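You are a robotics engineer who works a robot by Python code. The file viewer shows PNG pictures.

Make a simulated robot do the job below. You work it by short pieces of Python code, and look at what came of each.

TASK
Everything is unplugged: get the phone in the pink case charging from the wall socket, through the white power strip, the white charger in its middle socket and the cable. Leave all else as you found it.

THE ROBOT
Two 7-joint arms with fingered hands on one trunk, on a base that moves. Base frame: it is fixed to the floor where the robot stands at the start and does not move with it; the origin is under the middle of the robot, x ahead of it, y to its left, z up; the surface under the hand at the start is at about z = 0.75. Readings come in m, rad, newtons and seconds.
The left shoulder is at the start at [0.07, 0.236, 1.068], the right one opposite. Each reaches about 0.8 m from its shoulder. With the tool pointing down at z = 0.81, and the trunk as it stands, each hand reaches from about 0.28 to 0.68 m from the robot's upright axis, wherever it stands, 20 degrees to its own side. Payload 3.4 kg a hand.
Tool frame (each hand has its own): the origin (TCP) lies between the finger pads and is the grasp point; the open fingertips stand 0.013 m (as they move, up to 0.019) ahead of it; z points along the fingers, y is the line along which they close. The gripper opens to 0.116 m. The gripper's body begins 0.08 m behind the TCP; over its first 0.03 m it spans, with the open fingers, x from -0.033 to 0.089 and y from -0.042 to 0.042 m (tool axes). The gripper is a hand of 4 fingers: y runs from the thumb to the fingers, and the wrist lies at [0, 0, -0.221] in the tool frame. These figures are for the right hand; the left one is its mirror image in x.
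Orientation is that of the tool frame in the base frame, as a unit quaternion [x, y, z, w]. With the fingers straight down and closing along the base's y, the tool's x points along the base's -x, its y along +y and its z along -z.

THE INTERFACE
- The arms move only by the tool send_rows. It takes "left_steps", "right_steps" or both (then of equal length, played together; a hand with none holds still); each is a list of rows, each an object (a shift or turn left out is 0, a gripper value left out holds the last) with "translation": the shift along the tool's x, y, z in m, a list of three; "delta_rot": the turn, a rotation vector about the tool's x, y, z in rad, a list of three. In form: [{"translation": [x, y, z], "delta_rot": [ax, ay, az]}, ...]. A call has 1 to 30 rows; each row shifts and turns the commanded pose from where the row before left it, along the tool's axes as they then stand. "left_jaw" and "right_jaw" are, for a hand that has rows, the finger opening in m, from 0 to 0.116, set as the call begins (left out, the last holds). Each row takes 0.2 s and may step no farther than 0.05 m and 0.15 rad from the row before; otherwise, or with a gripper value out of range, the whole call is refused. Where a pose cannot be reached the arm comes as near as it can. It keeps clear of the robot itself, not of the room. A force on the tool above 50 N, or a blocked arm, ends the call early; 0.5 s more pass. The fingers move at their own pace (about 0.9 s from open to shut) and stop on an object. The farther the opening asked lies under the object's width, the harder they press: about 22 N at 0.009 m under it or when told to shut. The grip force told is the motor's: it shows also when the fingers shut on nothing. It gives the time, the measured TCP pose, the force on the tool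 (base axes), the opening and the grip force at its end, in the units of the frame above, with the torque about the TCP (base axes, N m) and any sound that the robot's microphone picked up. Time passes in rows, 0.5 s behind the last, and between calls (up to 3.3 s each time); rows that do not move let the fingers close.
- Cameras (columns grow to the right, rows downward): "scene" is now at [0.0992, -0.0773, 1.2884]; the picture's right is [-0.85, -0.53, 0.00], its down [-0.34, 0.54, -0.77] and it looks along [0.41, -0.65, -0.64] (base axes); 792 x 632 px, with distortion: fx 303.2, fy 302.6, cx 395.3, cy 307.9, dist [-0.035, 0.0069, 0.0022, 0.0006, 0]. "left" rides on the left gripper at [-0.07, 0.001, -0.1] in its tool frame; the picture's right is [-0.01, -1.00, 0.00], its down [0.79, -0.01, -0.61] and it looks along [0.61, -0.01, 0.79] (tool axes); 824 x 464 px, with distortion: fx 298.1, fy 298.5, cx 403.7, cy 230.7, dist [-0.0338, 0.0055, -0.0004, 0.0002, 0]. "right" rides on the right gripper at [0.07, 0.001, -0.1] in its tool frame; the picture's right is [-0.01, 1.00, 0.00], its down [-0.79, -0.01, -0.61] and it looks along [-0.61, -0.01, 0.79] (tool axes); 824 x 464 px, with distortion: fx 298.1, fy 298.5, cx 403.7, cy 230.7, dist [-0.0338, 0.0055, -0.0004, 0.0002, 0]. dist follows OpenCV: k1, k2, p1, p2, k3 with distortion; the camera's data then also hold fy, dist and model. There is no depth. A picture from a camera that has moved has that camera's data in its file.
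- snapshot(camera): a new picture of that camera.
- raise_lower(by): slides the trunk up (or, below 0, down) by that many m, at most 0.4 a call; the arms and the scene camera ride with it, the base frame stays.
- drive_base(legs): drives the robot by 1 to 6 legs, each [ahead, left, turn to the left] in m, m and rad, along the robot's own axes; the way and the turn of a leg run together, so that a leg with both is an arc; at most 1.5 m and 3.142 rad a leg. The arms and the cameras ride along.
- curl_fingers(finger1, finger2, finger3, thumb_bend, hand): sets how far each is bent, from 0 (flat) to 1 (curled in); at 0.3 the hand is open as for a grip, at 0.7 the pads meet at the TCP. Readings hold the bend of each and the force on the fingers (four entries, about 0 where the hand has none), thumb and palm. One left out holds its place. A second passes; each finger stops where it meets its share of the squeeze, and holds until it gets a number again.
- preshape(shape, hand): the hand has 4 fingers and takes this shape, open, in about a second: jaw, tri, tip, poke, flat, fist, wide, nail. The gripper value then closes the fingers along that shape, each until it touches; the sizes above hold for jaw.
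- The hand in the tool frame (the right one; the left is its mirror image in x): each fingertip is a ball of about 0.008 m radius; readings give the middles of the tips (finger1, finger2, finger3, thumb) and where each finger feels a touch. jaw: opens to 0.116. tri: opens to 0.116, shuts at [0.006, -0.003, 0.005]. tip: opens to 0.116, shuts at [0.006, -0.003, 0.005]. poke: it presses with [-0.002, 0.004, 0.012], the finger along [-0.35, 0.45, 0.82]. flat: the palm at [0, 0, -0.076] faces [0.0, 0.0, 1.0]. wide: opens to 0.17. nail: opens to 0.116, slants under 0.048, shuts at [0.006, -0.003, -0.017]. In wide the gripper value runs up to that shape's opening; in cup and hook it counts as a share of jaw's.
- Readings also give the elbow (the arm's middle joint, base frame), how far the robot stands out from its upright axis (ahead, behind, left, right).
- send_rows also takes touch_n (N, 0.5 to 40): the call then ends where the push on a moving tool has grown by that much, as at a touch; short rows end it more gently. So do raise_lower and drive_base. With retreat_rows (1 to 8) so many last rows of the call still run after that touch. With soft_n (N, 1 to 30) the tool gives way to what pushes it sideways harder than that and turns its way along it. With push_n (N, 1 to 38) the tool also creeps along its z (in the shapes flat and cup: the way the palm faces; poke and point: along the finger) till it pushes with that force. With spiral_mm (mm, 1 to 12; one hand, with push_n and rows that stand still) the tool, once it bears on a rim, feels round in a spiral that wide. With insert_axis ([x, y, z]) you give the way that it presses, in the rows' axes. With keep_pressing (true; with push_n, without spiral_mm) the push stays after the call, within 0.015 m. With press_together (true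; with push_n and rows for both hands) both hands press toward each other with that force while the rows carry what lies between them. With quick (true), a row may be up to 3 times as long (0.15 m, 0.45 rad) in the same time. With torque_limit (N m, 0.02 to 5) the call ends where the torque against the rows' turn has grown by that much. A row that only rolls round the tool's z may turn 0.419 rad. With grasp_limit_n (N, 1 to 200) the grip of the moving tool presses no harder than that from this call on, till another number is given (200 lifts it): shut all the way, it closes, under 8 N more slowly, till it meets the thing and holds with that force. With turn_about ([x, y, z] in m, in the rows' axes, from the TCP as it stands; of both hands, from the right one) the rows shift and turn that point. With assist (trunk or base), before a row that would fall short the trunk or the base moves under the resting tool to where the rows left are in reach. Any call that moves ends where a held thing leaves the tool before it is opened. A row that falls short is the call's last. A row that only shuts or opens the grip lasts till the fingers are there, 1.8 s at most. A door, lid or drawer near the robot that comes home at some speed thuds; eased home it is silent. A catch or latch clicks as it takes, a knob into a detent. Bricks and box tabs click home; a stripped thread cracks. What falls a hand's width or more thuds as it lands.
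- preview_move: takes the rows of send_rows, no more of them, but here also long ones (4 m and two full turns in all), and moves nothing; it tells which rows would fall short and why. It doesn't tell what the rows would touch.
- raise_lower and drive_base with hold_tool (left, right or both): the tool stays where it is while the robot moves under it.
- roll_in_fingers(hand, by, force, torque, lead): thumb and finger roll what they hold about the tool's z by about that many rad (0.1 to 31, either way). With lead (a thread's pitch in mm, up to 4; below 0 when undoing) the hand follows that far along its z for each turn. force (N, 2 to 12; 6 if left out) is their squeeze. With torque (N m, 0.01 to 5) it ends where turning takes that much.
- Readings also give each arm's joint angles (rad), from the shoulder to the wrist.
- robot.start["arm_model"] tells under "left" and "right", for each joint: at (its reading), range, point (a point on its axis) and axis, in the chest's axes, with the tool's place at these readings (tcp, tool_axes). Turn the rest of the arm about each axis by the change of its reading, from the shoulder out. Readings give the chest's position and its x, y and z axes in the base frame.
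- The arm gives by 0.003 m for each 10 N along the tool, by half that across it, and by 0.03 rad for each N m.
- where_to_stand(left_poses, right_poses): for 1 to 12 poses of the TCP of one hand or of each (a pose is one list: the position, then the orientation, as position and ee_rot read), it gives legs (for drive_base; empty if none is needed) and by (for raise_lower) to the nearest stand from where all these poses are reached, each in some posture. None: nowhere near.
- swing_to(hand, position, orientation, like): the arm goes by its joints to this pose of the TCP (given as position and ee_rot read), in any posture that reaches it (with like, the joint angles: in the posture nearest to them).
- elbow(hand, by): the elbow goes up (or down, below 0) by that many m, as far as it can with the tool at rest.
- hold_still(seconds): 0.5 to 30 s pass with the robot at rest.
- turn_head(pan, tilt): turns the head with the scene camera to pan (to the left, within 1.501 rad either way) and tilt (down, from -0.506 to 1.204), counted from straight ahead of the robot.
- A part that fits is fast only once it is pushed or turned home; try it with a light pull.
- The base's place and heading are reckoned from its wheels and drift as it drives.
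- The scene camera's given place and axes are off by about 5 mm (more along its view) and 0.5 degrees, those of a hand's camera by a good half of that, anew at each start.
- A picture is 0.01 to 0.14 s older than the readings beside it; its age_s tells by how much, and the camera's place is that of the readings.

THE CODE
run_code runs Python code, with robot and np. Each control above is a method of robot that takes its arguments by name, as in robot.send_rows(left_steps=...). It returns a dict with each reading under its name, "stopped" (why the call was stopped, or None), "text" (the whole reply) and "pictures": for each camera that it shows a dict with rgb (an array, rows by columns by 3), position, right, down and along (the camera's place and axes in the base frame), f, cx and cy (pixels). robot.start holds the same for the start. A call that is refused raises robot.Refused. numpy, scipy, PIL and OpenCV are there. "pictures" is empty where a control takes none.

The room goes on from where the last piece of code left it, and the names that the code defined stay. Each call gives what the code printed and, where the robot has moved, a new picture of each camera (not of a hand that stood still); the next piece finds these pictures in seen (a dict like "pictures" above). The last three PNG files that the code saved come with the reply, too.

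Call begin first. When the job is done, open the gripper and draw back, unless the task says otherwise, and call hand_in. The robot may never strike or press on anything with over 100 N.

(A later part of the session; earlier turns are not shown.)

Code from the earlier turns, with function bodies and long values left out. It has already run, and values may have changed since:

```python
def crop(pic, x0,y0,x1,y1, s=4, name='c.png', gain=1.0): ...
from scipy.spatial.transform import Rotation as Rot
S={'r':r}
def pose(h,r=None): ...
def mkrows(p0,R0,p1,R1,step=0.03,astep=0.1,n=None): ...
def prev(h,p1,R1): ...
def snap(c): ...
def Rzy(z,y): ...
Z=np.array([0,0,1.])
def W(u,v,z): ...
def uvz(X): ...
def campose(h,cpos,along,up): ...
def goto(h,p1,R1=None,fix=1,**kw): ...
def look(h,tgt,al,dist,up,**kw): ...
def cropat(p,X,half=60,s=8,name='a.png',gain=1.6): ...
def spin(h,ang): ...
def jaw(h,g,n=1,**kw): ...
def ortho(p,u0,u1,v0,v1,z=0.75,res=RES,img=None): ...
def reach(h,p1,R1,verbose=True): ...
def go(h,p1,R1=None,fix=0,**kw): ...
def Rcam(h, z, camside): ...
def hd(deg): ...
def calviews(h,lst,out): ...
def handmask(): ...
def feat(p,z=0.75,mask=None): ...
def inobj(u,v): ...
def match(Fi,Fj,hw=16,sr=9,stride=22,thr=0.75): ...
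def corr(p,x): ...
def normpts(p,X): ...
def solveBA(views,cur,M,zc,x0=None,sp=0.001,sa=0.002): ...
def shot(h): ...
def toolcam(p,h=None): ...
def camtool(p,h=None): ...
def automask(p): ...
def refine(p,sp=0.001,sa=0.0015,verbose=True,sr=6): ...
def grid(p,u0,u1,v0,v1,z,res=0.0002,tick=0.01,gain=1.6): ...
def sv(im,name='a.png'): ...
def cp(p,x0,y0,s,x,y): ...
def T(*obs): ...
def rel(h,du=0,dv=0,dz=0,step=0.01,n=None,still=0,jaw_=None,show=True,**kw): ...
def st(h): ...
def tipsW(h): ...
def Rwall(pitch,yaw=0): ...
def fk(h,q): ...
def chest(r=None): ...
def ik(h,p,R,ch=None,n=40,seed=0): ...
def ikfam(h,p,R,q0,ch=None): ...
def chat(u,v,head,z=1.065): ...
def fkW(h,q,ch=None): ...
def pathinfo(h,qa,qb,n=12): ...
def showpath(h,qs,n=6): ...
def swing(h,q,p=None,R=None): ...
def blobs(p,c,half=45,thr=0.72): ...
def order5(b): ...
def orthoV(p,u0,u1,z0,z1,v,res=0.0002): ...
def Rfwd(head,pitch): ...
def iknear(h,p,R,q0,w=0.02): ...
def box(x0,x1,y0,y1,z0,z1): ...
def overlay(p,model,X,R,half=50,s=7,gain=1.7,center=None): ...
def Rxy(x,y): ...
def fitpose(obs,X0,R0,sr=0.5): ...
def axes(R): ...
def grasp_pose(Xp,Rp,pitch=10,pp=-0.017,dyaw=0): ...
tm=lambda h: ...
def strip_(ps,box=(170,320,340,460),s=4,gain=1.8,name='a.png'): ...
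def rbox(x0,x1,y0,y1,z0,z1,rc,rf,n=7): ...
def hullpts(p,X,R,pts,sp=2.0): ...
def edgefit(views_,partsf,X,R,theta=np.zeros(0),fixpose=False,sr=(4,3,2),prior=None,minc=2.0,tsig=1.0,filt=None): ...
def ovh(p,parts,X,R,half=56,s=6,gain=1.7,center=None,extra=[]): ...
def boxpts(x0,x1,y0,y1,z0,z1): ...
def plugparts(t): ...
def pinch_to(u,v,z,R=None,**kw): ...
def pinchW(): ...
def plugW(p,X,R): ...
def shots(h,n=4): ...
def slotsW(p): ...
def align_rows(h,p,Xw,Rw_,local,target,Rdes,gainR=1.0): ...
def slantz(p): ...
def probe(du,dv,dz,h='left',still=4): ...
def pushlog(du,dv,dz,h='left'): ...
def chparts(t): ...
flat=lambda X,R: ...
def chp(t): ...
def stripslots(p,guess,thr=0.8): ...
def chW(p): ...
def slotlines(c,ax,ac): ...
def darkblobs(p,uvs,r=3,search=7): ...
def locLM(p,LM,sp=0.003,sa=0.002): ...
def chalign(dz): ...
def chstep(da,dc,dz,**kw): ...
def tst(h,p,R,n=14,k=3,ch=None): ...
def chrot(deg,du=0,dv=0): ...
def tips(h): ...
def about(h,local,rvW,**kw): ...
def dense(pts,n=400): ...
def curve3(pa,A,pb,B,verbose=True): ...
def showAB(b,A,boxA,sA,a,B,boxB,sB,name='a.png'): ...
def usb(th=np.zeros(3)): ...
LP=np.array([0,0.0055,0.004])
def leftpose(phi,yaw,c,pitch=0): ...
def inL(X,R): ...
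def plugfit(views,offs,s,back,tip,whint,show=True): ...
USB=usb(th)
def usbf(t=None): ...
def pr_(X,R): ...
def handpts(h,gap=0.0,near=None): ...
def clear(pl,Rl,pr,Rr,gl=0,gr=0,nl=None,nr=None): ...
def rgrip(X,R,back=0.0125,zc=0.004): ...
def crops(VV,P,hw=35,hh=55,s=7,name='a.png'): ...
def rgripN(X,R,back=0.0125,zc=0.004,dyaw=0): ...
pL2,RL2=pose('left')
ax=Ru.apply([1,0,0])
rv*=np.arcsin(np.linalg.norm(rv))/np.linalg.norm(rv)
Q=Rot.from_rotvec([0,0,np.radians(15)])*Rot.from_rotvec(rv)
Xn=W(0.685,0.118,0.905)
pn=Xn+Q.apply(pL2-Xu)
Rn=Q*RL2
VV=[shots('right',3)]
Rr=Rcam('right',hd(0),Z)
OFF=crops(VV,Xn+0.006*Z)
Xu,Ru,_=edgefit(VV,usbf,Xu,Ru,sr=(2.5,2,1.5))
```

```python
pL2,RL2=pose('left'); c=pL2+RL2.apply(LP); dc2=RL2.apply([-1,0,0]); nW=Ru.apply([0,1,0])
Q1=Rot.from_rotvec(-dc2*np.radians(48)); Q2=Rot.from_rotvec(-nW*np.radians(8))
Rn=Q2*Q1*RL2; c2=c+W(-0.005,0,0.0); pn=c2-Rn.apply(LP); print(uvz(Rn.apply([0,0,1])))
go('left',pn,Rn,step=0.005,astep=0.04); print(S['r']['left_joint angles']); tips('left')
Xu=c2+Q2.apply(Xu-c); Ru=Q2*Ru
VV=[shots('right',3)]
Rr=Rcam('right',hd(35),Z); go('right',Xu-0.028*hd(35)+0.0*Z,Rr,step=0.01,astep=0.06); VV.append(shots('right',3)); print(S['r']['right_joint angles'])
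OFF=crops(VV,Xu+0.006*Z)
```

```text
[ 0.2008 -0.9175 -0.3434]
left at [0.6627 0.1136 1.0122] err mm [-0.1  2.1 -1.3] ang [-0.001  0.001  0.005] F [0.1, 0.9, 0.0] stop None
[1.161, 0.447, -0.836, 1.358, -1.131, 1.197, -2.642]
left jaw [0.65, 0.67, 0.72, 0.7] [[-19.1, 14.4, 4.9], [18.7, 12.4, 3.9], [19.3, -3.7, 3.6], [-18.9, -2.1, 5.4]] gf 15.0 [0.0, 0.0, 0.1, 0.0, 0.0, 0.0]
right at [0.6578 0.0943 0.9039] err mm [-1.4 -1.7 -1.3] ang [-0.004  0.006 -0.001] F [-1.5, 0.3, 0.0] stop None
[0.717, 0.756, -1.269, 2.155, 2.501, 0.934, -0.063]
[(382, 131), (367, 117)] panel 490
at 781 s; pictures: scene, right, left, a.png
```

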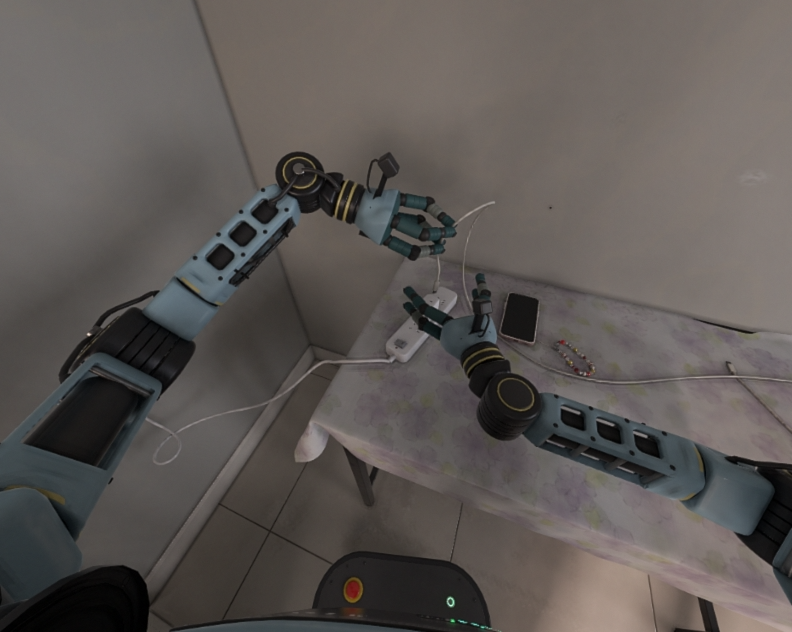

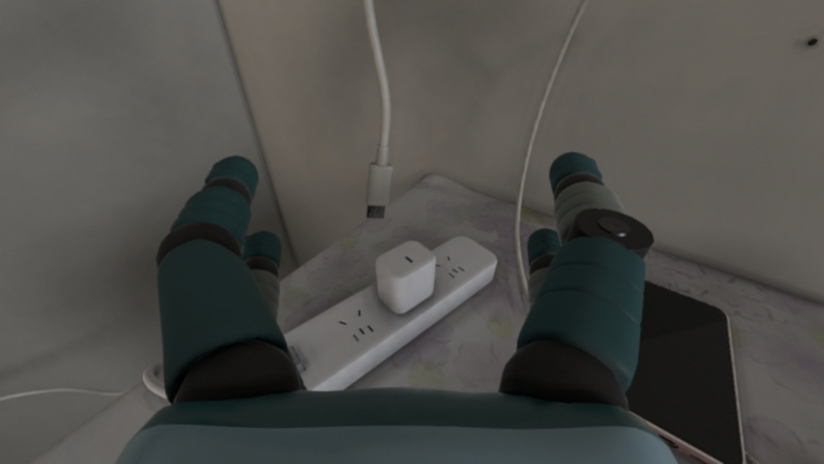

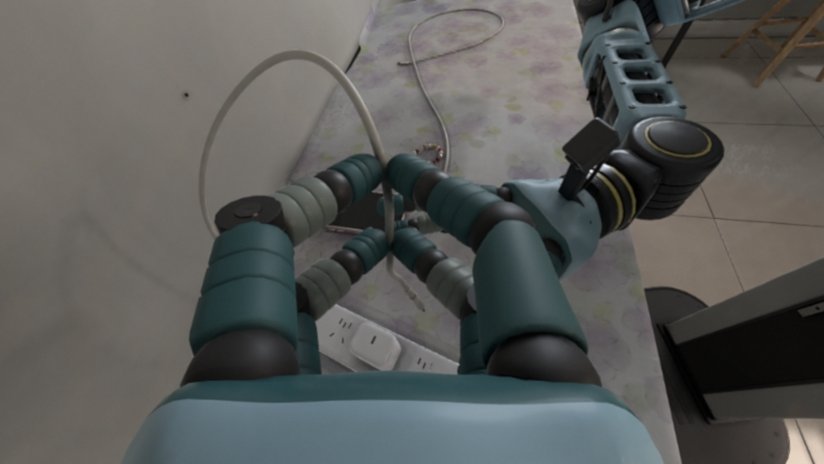

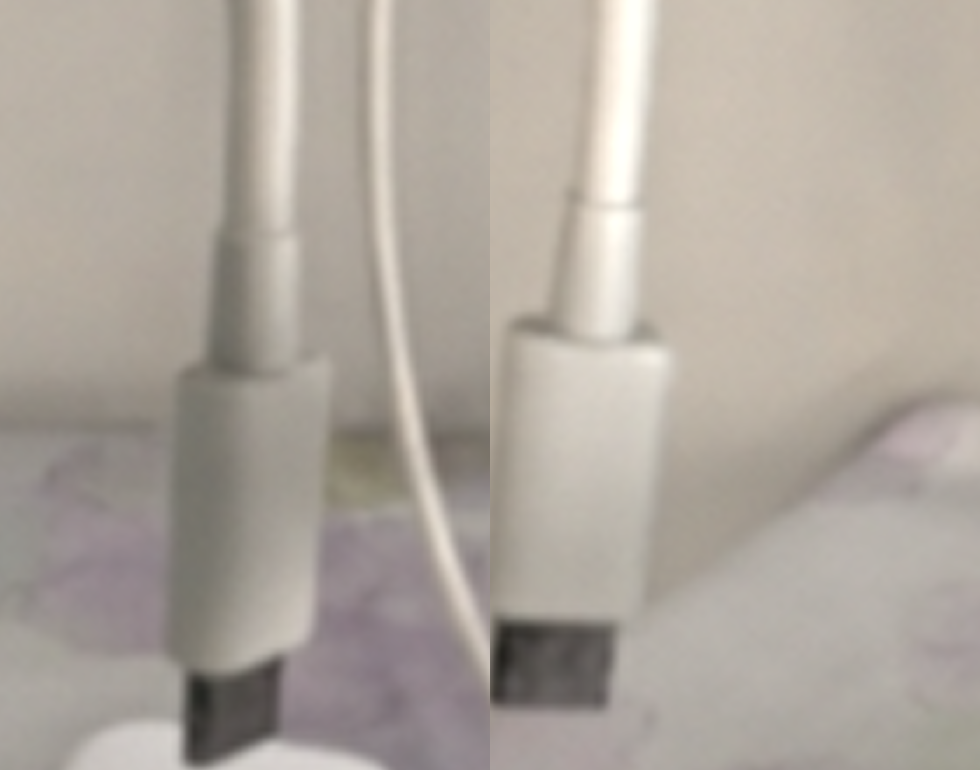

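```python
Xu,Ru=plugfit(VV,OFF,7,[(255,368),(103,335)],[(233,748),(60,705)],hd(-40))
Xu,Ru,_=edgefit(VV,usbf,Xu,Ru,sr=(2.5,2,1.5)); pr_(Xu,Ru); inL(Xu,Ru)
sv(np.hstack([ovh(v,USB,Xu,Ru,half=42,s=6,center=Xu-0.006*Ru.apply([1,0,0])) for v in VV]),'a.png')
for dy in [0,10,20,30,40]:
    g=rgripN(Xu,Ru,dyaw=dy); print(dy,np.round(uvz(g[1].apply([0,0,1])),2),clear(*pose('left'),*g,gr=0.116,nr=0.04)); 
```

```text
[667.1 112.4 921.4] [(np.float64(0.0), np.float64(0.0)), (np.float64(0.0), np.float64(-0.0))]
[661.7 113.5 896.5] [(np.float64(0.0), np.float64(0.4)), (np.float64(0.1), np.float64(-0.4))]
edgefit n 123 med 0.21 sd mm [0.08 0.04 0.07] deg [0.23 0.44 0.61]
[663.4 113.4 903. ] ax [-0.228  0.059 -0.972] n [ 0.564  0.821 -0.082] w [ 0.794 -0.567 -0.22 ]
in left tool: X [101.3 -14.7  36. ] ax [ 0.91 -0.34  0.24] n [ 0.41  0.67 -0.61] w [0.05 0.65 0.76]
0 [ 0.79 -0.57 -0.22] (-5, [19.0, -44.0, -53.0], [74.0, 0.0, -108.0])
10 [ 0.88 -0.42 -0.23] (-2, [19.0, -48.0, -42.0], [74.0, 0.0, -108.0])
20 [ 0.94 -0.25 -0.24] (6, [19.0, -48.0, -42.0], [74.0, 0.0, -108.0])
30 [ 0.97 -0.08 -0.23] (18, [19.0, -48.0, -42.0], [74.0, 0.0, -108.0])
40 [ 0.97  0.09 -0.22] (32, [19.0, -48.0, -42.0], [74.0, 0.0, -108.0])
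at 781 s; pictures: a.png
```

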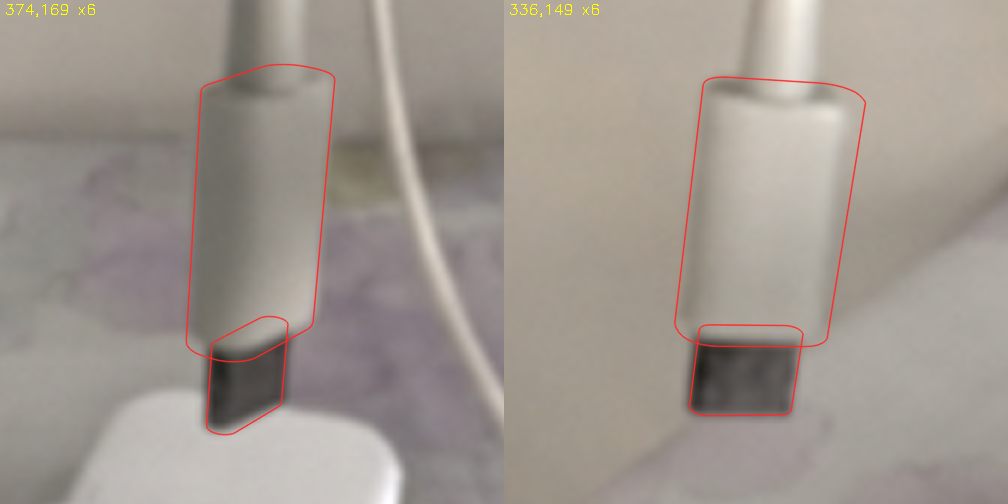

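```python
pL2,RL2=pose('left'); 
Rr=Rcam('right',hd(20),Z); 
sh=W(0.01,-0.055,0.0)
go('right',Xu+sh-0.055*hd(20)+0.0*Z,Rr,step=0.01,astep=0.06)
jaw('left',0.0,n=6,grasp_limit_n=5); tips('left'); v1=shots('right',2)
go('left',pL2+sh,RL2,step=0.005); tips('left'); Xu=Xu+sh
VV=[shots('right',3)]
Rr=Rcam('right',hd(-10),Z); go('right',Xu-0.035*hd(-10)+0.0*Z,Rr,step=0.01,astep=0.06); VV.append(shots('right',3)); print(S['r']['right_joint angles'])
OFF=crops(VV,Xu+0.006*Z,hw=45)
```

```text
right at [0.6222 0.0415 0.9034] err mm [0.5 2.  0.4] ang [ 0.005 -0.006  0.   ] F [0.0, 0.2, -0.7] stop None
left jaw [0.65, 0.67, 0.72, 0.7] [[-19.1, 14.4, 4.9], [18.7, 12.6, 4.0], [18.9, -4.1, 5.2], [-18.9, -2.1, 5.4]] gf 5.3 [0.0, 0.0, 0.0, 0.1, 0.0, 0.0]
left at [0.674  0.0571 1.0114] err mm [ 0.3  0.4 -0.1] ang [0. 0. 0.] F [-0.7, 0.0, -0.5] stop None
left jaw [0.65, 0.67, 0.72, 0.7] [[-19.1, 14.4, 4.9], [18.7, 12.6, 4.0], [18.9, -4.1, 5.2], [-18.9, -2.1, 5.4]] gf 5.4 [0.0, 0.1, 0.0, 0.0, 0.1, 0.0]
right at [0.6397 0.0627 0.9027] err mm [ 0.7 -1.7 -0.3] ang [-0.002  0.003 -0.001] F [0.1, 0.1, 0.4] stop None
[0.597, 0.204, -1.243, 1.878, 2.157, 1.794, -0.276]
[(358, 100), (353, 116)] panel 630
at 789 s; pictures: scene, right, left, a.png
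```

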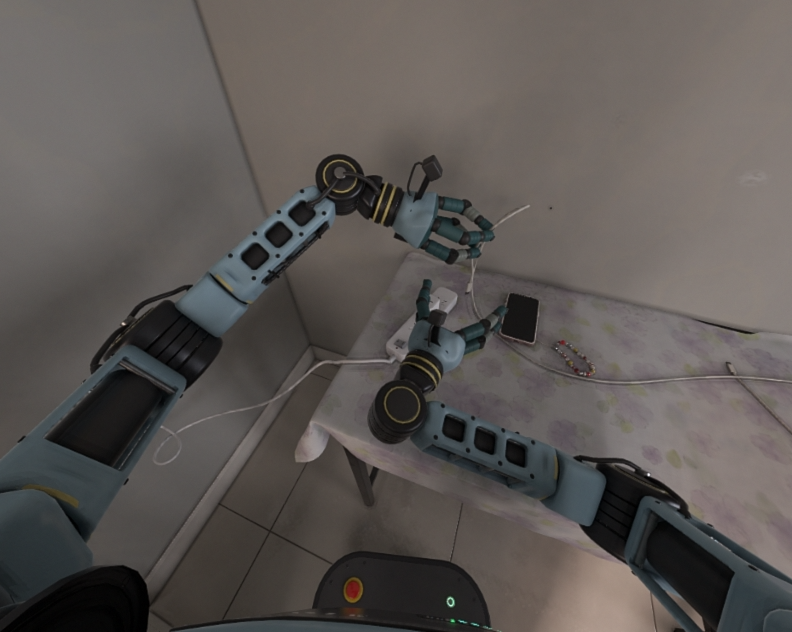

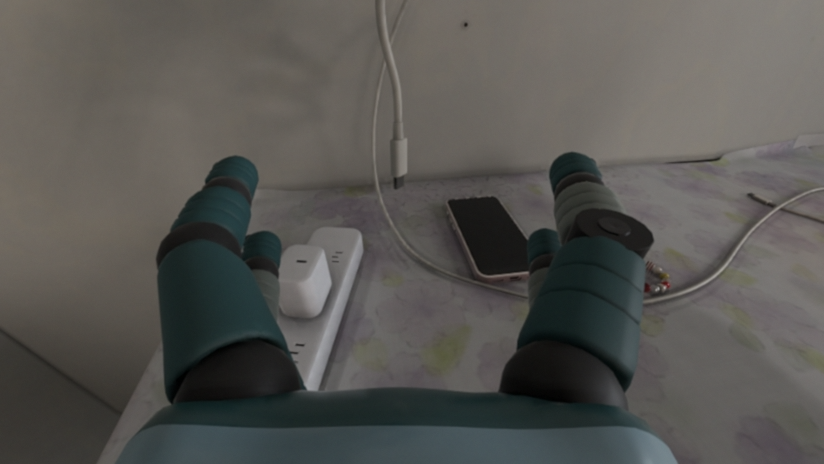

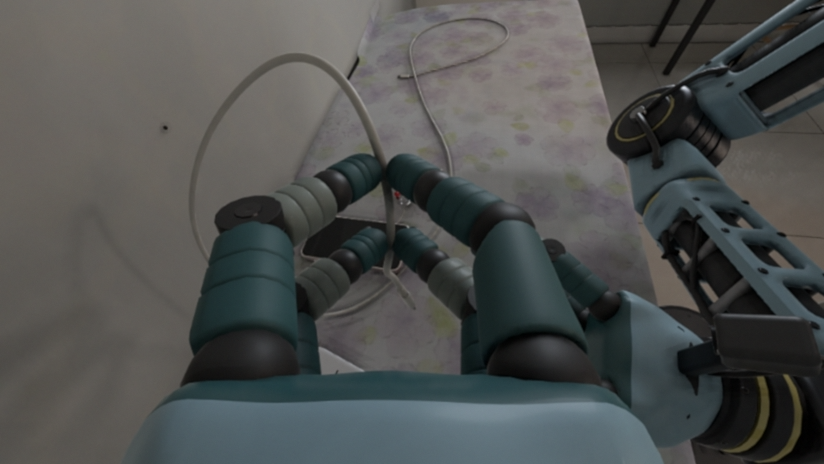

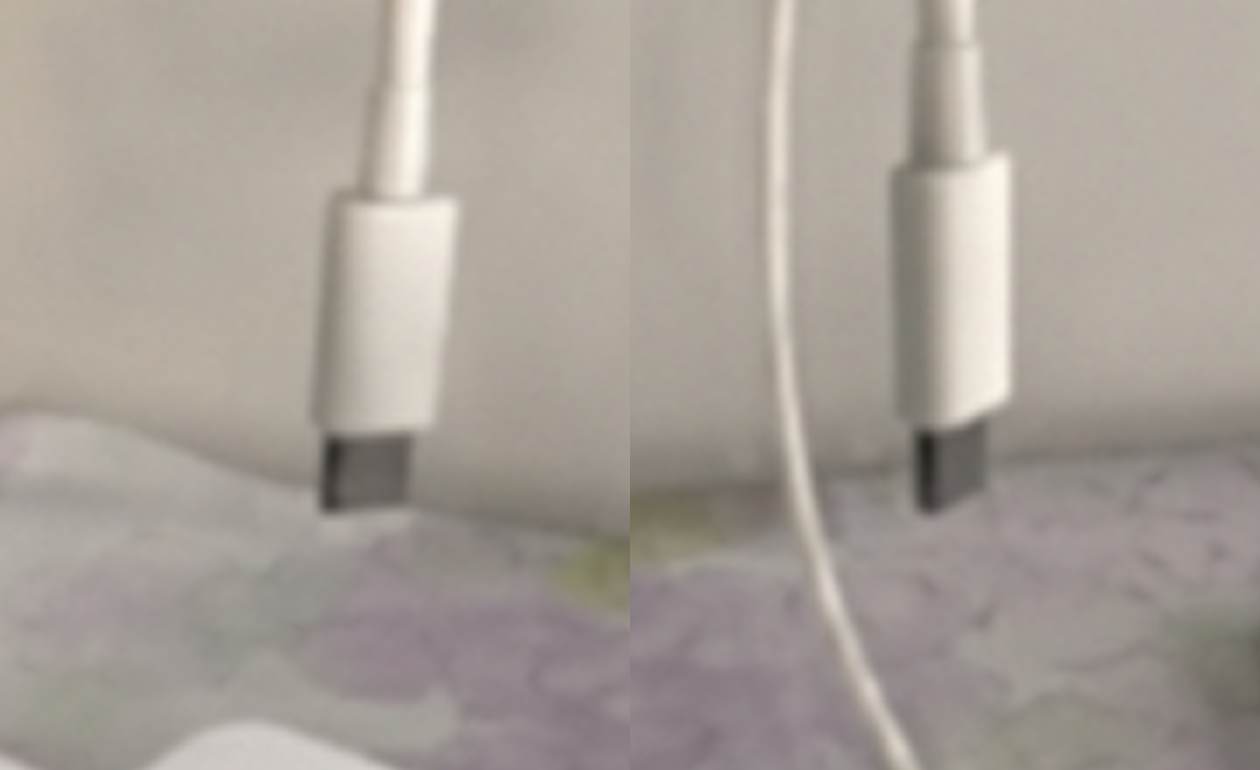

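```python
USB=usb(np.array([0.2,-0.05,0.15]))
Xu,Ru=plugfit(VV,OFF,7,[(393,198),(322,162)],[(364,510),(320,500)],hd(-38))
Xu,Ru,_=edgefit(VV,usbf,Xu,Ru,sr=(2.5,2,1.5)); pr_(Xu,Ru); inL(Xu,Ru)
sv(np.hstack([ovh(v,USB,Xu,Ru,half=42,s=6,center=Xu-0.006*Ru.apply([1,0,0])) for v in VV]),'a.png')
for hh in [-20,-15,-10]:
    Rr=Rcam('right',hd(hh),Z); pp=Xu-0.0125*Ru.apply([1,0,0])-Rr.apply([0.019,0,0.004]); print(hh,clear(*pose('left'),pp,Rr,gr=0.116,nr=0.04)); tst('right',pp,Rr,n=8,k=2)
```

```text
[684.5  56.1 921.1] [(np.float64(0.0), np.float64(-0.1)), (np.float64(0.0), np.float64(0.1))]
[681.1  57.3 895.7] [(np.float64(0.0), np.float64(-0.2)), (np.float64(0.0), np.float64(0.2))]
edgefit n 117 med 0.13 sd mm [0.12 0.04 0.09] deg [0.28 0.7  0.64]
[681.7  57.  902.8] ax [-0.165  0.042 -0.985] n [ 0.607  0.792 -0.068] w [ 0.778 -0.609 -0.156]
in left tool: X [101.8  -7.4  39.7] ax [ 0.92 -0.29  0.27] n [ 0.39  0.71 -0.58] w [-0.02  0.64  0.77]
-20 (20, [19.0, -48.0, -42.0], [74.0, 0.0, -108.0])
    [(0.05, [0.8, 0.2, -1.4, 1.6, 2.4, 2.0, -0.1], [0.46, -0.17, 0.89]), (0.0, [0.1, -0.4, -0.6, 1.6, -1.7, -1.1, 2.8], [0.27, -0.08, 0.82])]
-15 (23, [19.0, -48.0, -42.0], [74.0, 0.0, -108.0])
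    [(0.1, [0.9, 0.2, -1.4, 1.7, 2.4, 1.9, -0.1], [0.47, -0.19, 0.89]), (0.0, [-0.0, -0.4, -0.5, 1.7, -1.7, -1.0, 2.7], [0.25, -0.09, 0.82])]
-10 (27, [19.0, -48.0, -42.0], [74.0, 0.0, -108.0])
    [(0.15, [0.9, 0.3, -1.4, 1.8, 2.5, 1.9, -0.0], [0.47, -0.21, 0.9]), (0.0, [-0.1, -0.4, -0.5, 1.8, -1.7, -0.9, 2.7], [0.23, -0.09, 0.82])]
at 789 s; pictures: a.png
```

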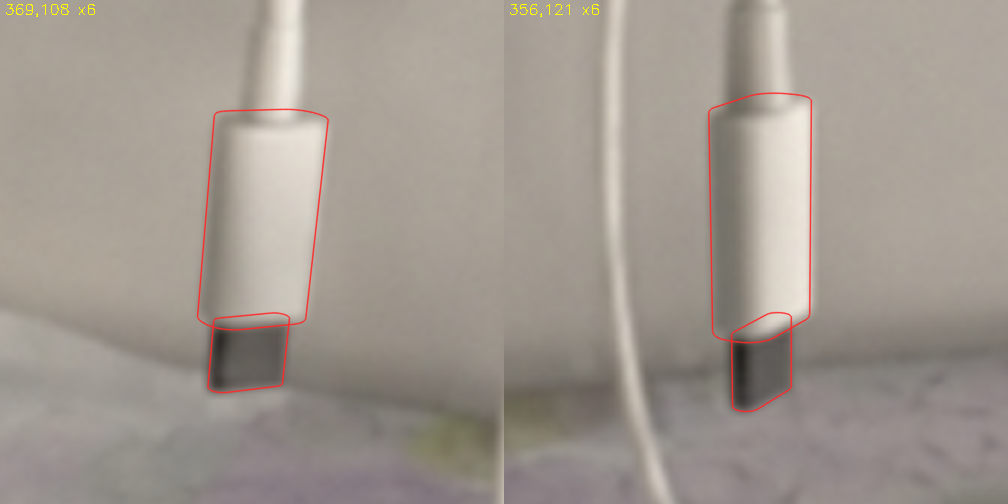

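```python
Rr=Rcam('right',hd(-13),Z); pp=Xu-0.011*Ru.apply([1,0,0])-Rr.apply([0.019,0,0.004])
jaw('right',0.04,n=2)
go('right',pp-0.02*hd(-13),Rr,step=0.008); go('right',pp,Rr,step=0.005,fix=1); b0=shots('right',2)
jaw('right',0.0,n=8,grasp_limit_n=12); tips('right'); st('right'); b1=shots('right',2)
strip_([b0,b1],box=(90,260,330,480),s=4,gain=1.8)
for pit in [5,15,25]:
    z=hd(73)*np.cos(np.radians(pit))-Z*np.sin(np.radians(pit)); print(pit); tst('right',W(0.712,0.128,0.825),Rcam('right',z,Z),n=14,k=4)
```

```text
right at [0.6586 0.0617 0.8955] err mm [-1.6 -0.2  0.8] ang [ 0.002  0.001 -0.003] F [0.1, 0.6, 0.3] stop None
right at [0.6803 0.0586 0.895 ] err mm [0.7 1.2 0.3] ang [0.005 0.005 0.001] F [-0.1, 1.0, 0.1] stop None
right jaw [0.7, 0.72, 0.71, 0.68] [[18.5, 7.1, 4.3], [-18.9, 3.3, 3.0], [-19.2, -6.2, 2.7], [19.1, -8.9, 2.4]] gf 11.9 [10.3, 0.1, 0.1, 0.0, 10.5, 0.0]
right uvz=[680.4  58.5 894.8] F=[-0.  -0.  -0.1] T=[0.   0.02 0.02] gap=0.0049 gf=11.9 ff=[10.3, 0.1, 0.1, 0.0, 10.5, 0.0] stop=None
     right_touch : [[0.0179, 0.0016, 0.0047], None, None, [0.0188, -0.004, 0.0028]]
5
    [(0.7, [0.4, 0.3, -0.4, 1.5, 1.7, -0.7, 0.3], [0.39, -0.24, 0.83]), (0.68, [1.3, 0.7, -1.9, 1.5, -2.2, -0.4, -1.2], [0.5, -0.3, 0.99]), (0.62, [1.2, 0.7, -1.8, 1.5, -2.2, -0.4, -1.2], [0.5, -0.31, 0.99]), (0.57, [1.2, 0.7, -1.8, 1.5, -2.3, -0.4, -1.1], [0.5, -0.31, 0.98])]
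15
    [(0.54, [1.5, 0.7, -2.0, 1.5, -2.1, -0.3, -1.1], [0.51, -0.3, 1.03]), (0.52, [0.5, 0.5, -0.6, 1.5, -1.6, 0.6, -2.5], [0.43, -0.28, 0.87]), (0.51, [0.4, 0.4, -0.5, 1.5, -1.7, 0.8, -2.5], [0.41, -0.26, 0.84]), (0.5, [0.4, 0.3, -0.4, 1.5, -1.7, 0.8, -2.5], [0.4, -0.25, 0.84])]
25
    [(0.87, [0.8, 0.7, -1.0, 1.6, -1.6, 0.5, -2.1], [0.47, -0.31, 0.92]), (0.85, [1.1, 0.7, -1.4, 1.6, -1.4, 0.4, -2.2], [0.49, -0.31, 0.97]), (0.83, [1.1, 0.7, -1.4, 1.6, -1.4, 0.3, -2.2], [0.49, -0.32, 0.98]), (0.82, [1.1, 0.7, -1.4, 1.6, -1.3, 0.3, -2.2], [0.49, -0.32, 0.98])]
at 798 s; pictures: scene, right, a.png
```

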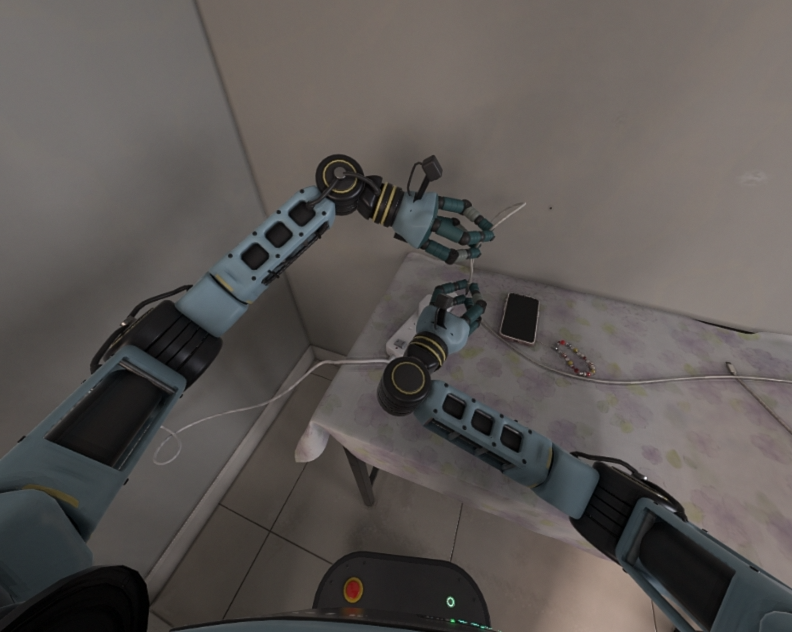

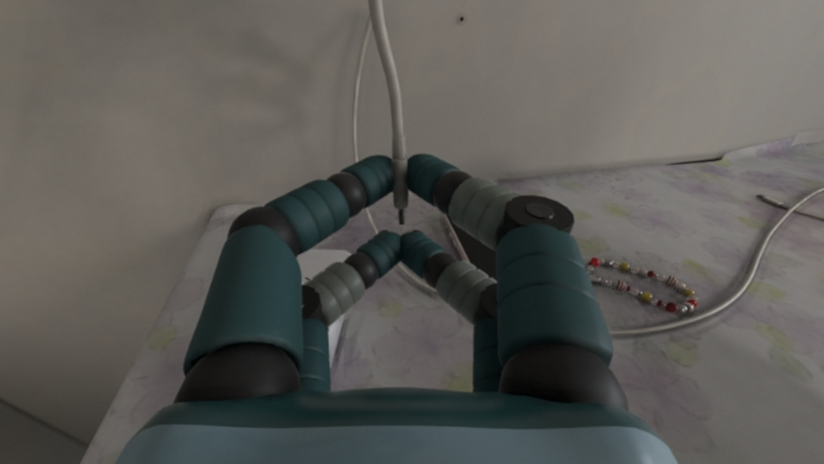

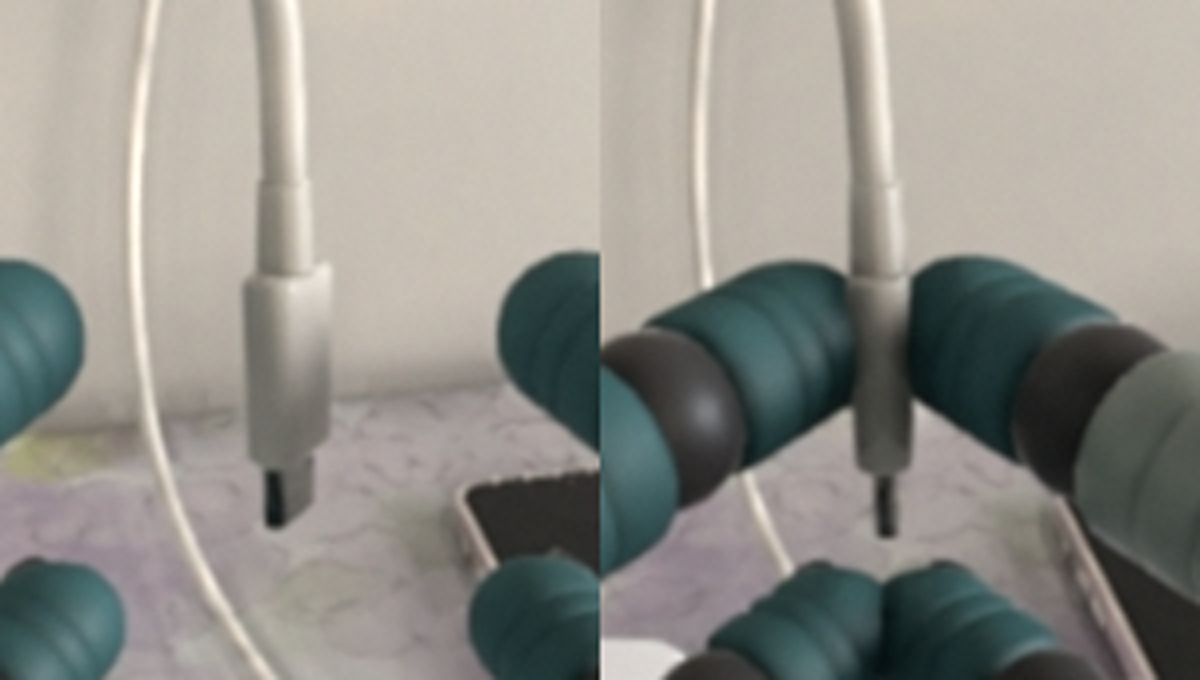

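```python
NP=np.array([0.019,0,0.004])
def inR(X,R,h='right'):
    p,Rt=pose(h); M=Rt.inv()*R; a_=M.apply([1,0,0]); print('in tool X',np.round(Rt.inv().apply(X-p)*1000,1),'ax',np.round(a_,3),'n',np.round(M.apply([0,1,0]),3),'theta',round(np.degrees(np.arctan2(-a_[0],a_[2])),1))
p0,R0=pose('right'); XR=R0.inv().apply(Xu-p0); axR=R0.inv().apply(Ru.apply([1,0,0])); RR_=Rxy(axR*[1,0,1],[0,-1,0]); XR[1]=-0.001
about('right',NP,np.array([0,0,np.radians(35)]),step=0.006,astep=0.04); tips('right'); print(S['r']['right_joint angles'])
b=shots('right',3); a=shots('left',3); p,R=pose('right')
Xu,Ru=p+R.apply(XR),R*RR_
sv(np.hstack([ovh(v,USB,Xu,Ru,half=42,s=6,center=Xu-0.006*Ru.apply([1,0,0])) for v in [b,a]]),'a.png'); inR(Xu,Ru)
pl,Rl=pose('left'); c=p+R.apply(NP); yW=R.apply([0,1,0]); sg2=np.sign(np.cross(yW,Z)@(-R.apply([0,0,1])))
for ang in [0,15,30,40]:
    Q=Rot.from_rotvec(sg2*yW*np.radians(ang)); print(ang,clear(c+Q.apply(pl-c),Q*Rl,p,R))
```

```text
right at [0.6808 0.0562 0.8957] err mm [0.2 0.1 0.9] ang [0.004 0.002 0.002] F [0.8, -1.0, 0.3] stop None
right jaw [0.7, 0.72, 0.71, 0.68] [[18.5, 7.1, 4.3], [-18.9, 3.3, 3.0], [-19.2, -6.2, 2.7], [19.1, -8.9, 2.4]] gf 11.8 [10.3, 0.1, 0.1, 0.0, 10.4, 0.0]
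[0.532, 0.684, -1.105, 2.124, 2.416, 1.061, -0.143]
in tool X [ 8.  -1.   1.7] ax [-0.984  0.    -0.176] n [-0. -1. -0.] theta 100.1
0 (59, [19.0, -8.0, 5.0], [19.0, -18.0, -7.0])
15 (39, [-19.0, -38.0, -30.0], [74.0, 0.0, -108.0])
30 (10, [-19.0, -28.0, -19.0], [74.0, 0.0, -108.0])
40 (-7, [-19.0, -18.0, -7.0], [74.0, 0.0, -108.0])
at 804 s; pictures: scene, right, a.png
```

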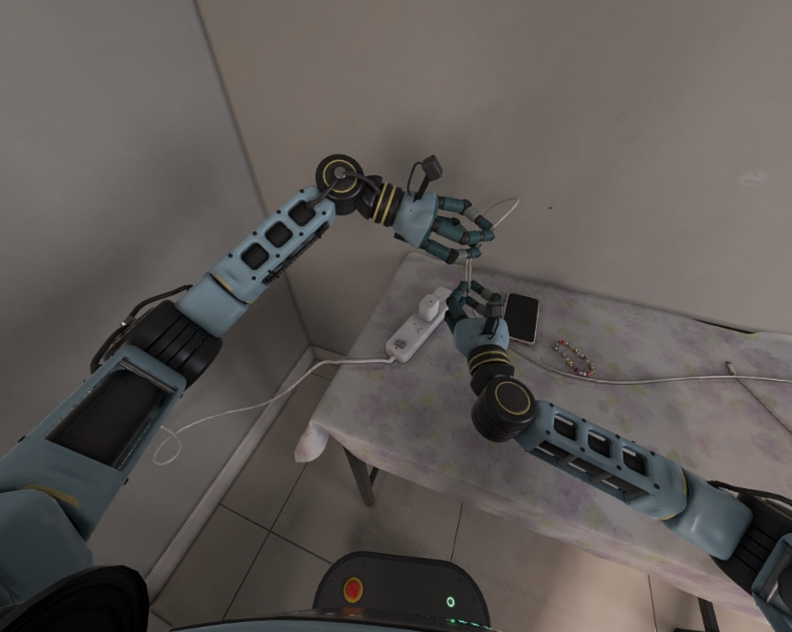

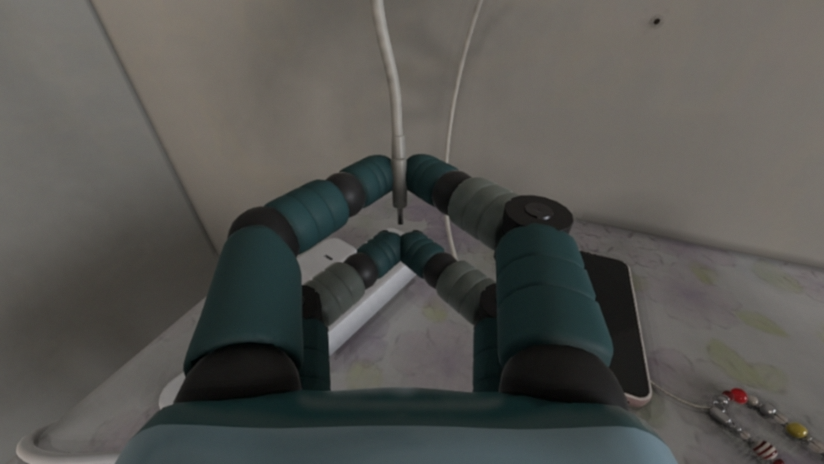

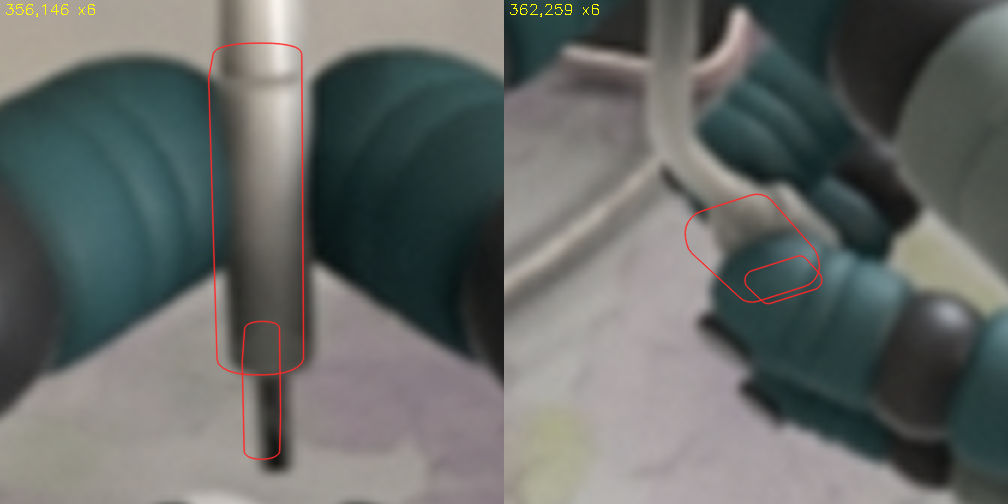

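```python
jaw('left',0.0,n=2,grasp_limit_n=15)
jaw('right',0.0,n=5,grasp_limit_n=3); tips('right'); ps=[shots('right',2)]
for ang in [13,26]:
    Q=Rot.from_rotvec(sg2*yW*np.radians(ang)); go('left',c+Q.apply(pl-c),Q*Rl,step=0.004,astep=0.03); ps.append(shots('right',2)); tips('right')
a=shots('left',3)
strip_(ps,box=(90,260,350,450),s=5,gain=1.8); crop(a,340,240,460,360,6,'b.png',1.8); print(S['r']['left_joint angles'])
```

```text
right jaw [0.7, 0.71, 0.7, 0.68] [[19.4, 7.7, 4.5], [-18.6, 4.5, 3.7], [-19.4, -8.5, 3.2], [18.4, -9.7, 3.8]] gf 2.6 [2.7, 0.1, 0.0, 0.1, 2.9, 0.0]
left at [0.6535 0.0487 1.0073] err mm [-0.9  0.2  0. ] ang [ 0.001 -0.004 -0.005] F [0.0, 0.1, -0.9] stop None
right jaw [0.7, 0.71, 0.7, 0.68] [[19.4, 7.7, 4.5], [-18.6, 4.5, 3.7], [-19.4, -8.5, 3.2], [18.4, -9.7, 3.8]] gf 2.5 [2.4, 0.0, 0.1, 0.0, 2.5, 0.0]
left at [0.6365 0.0411 0.9981] err mm [0.6 0.1 0.2] ang [-0.003  0.005  0.001] F [0.1, 0.3, -0.4] stop None
right jaw [0.7, 0.71, 0.7, 0.68] [[18.9, 8.3, 4.8], [-18.6, 4.5, 3.7], [-19.4, -8.5, 3.2], [18.4, -9.7, 3.8]] gf 3.2 [2.6, 0.0, 0.1, 0.0, 2.5, 0.1]
[1.126, 0.489, -0.972, 1.728, -1.473, 0.88, -2.662]
at 816 s; pictures: scene, left, a.png, b.png
```

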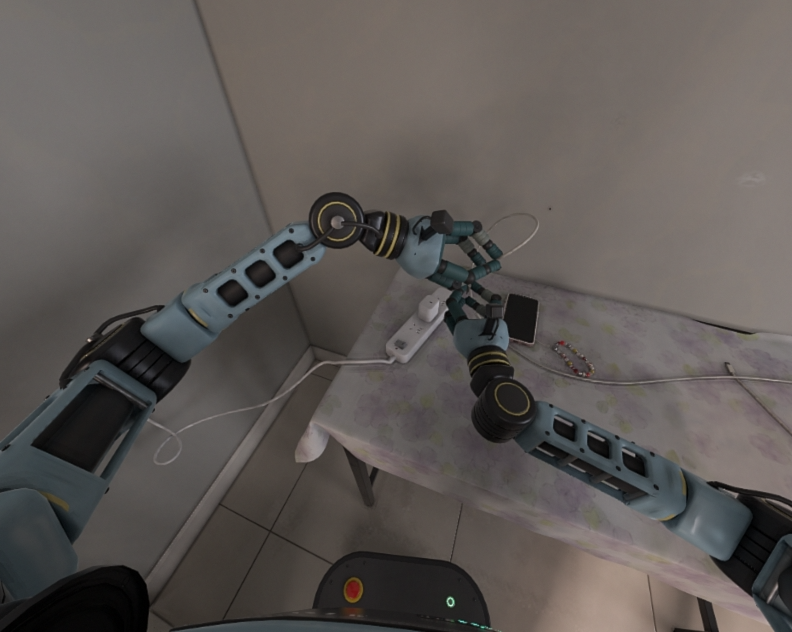

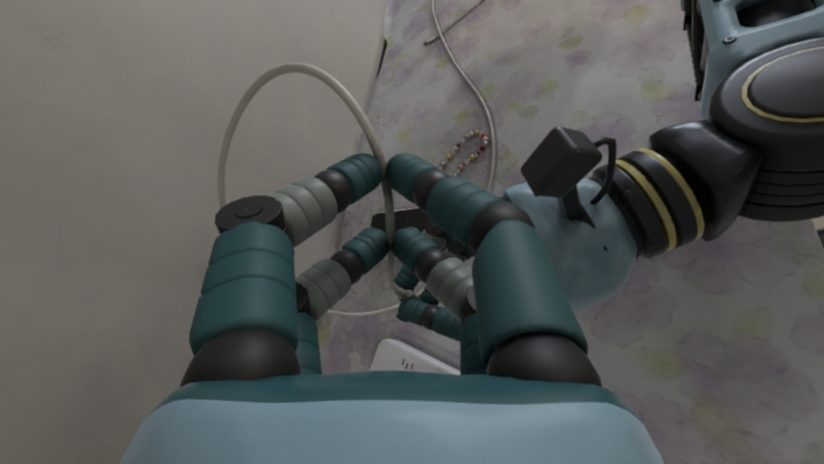

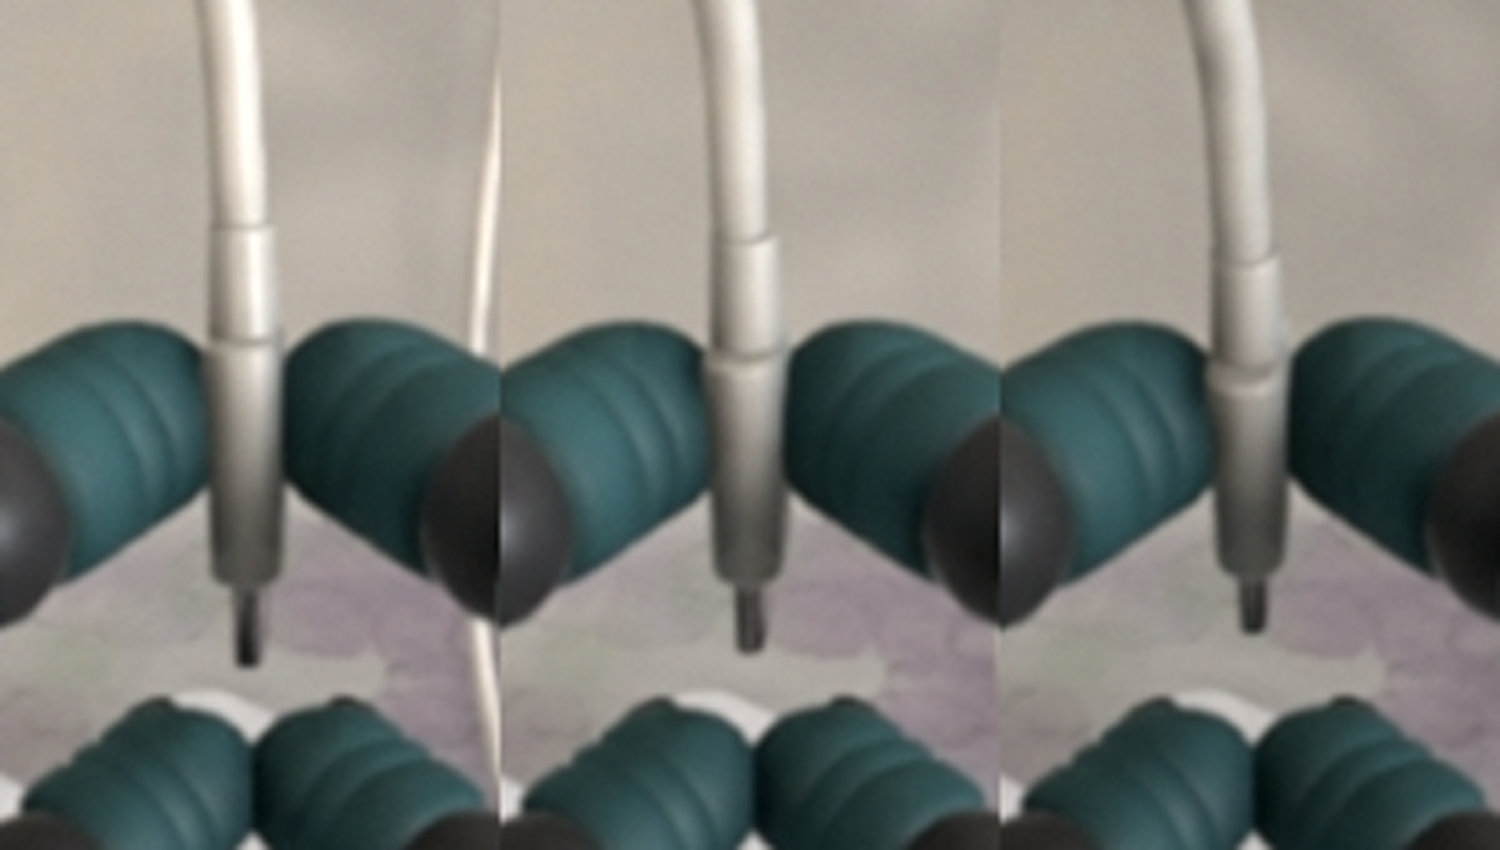

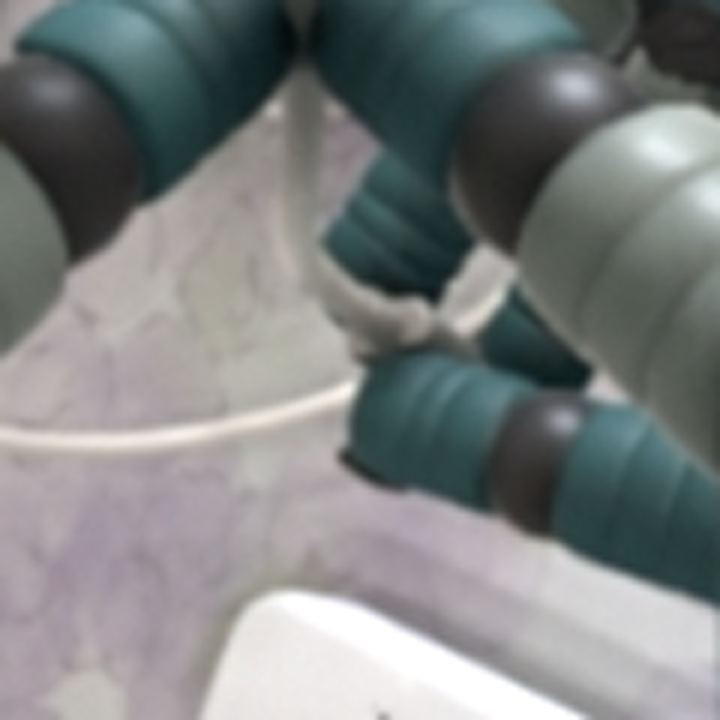

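```python
jaw('right',0.0,n=4,grasp_limit_n=12)
about('right',NP,np.array([0,0,np.radians(18)]),step=0.006,astep=0.04); print(S['r']['right_joint angles'],clear(*pose('left'),*pose('right')))
jaw('right',0.0,n=5,grasp_limit_n=3); ps=[shots('right',2)]
p,R=pose('right'); yW=R.apply([0,1,0]); sg3=np.sign(np.cross(yW,R.apply([0,0,1]))@(-Z)); c=p+R.apply(NP); R2=Rot.from_rotvec(sg3*yW*np.radians(11))*R
print(clear(*pose('left'),c-R2.apply(NP),R2))
go('right',c-R2.apply(NP),R2,step=0.004,astep=0.03); ps.append(shots('right',2)); print(S['r']['right_joint angles'])
jaw('right',0.0,n=6,grasp_limit_n=22); tips('right'); ps.append(shots('right',2))
strip_(ps,box=(90,260,350,450),s=5,gain=1.8)
```

```text
right at [0.681  0.0542 0.8963] err mm [0.4 0.1 0.8] ang [-0.008 -0.004 -0.   ] F [0.7, 0.7, -0.8] stop None
[0.557, 0.908, -1.068, 2.131, 2.464, 0.625, 0.012] (31, [-19.0, -8.0, 5.0], [74.0, 0.0, -108.0])
(11, [-19.0, -8.0, 5.0], [74.0, 0.0, -108.0])
right at [0.678  0.0525 0.8964] err mm [-0.2  0.6 -1.2] ang [ 0.003  0.006 -0.001] F [1.0, 1.2, -0.2] stop None
[1.07, 1.019, -1.494, 2.215, 2.855, 0.757, -0.014]
right jaw [0.7, 0.72, 0.71, 0.68] [[19.2, 6.8, 4.2], [-19.5, 3.5, 3.4], [-19.0, -6.6, 2.9], [17.9, -8.4, 4.0]] gf 21.7 [20.3, 0.0, 0.0, 0.1, 20.5, 0.1]
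at 828 s; pictures: scene, right, a.png
```

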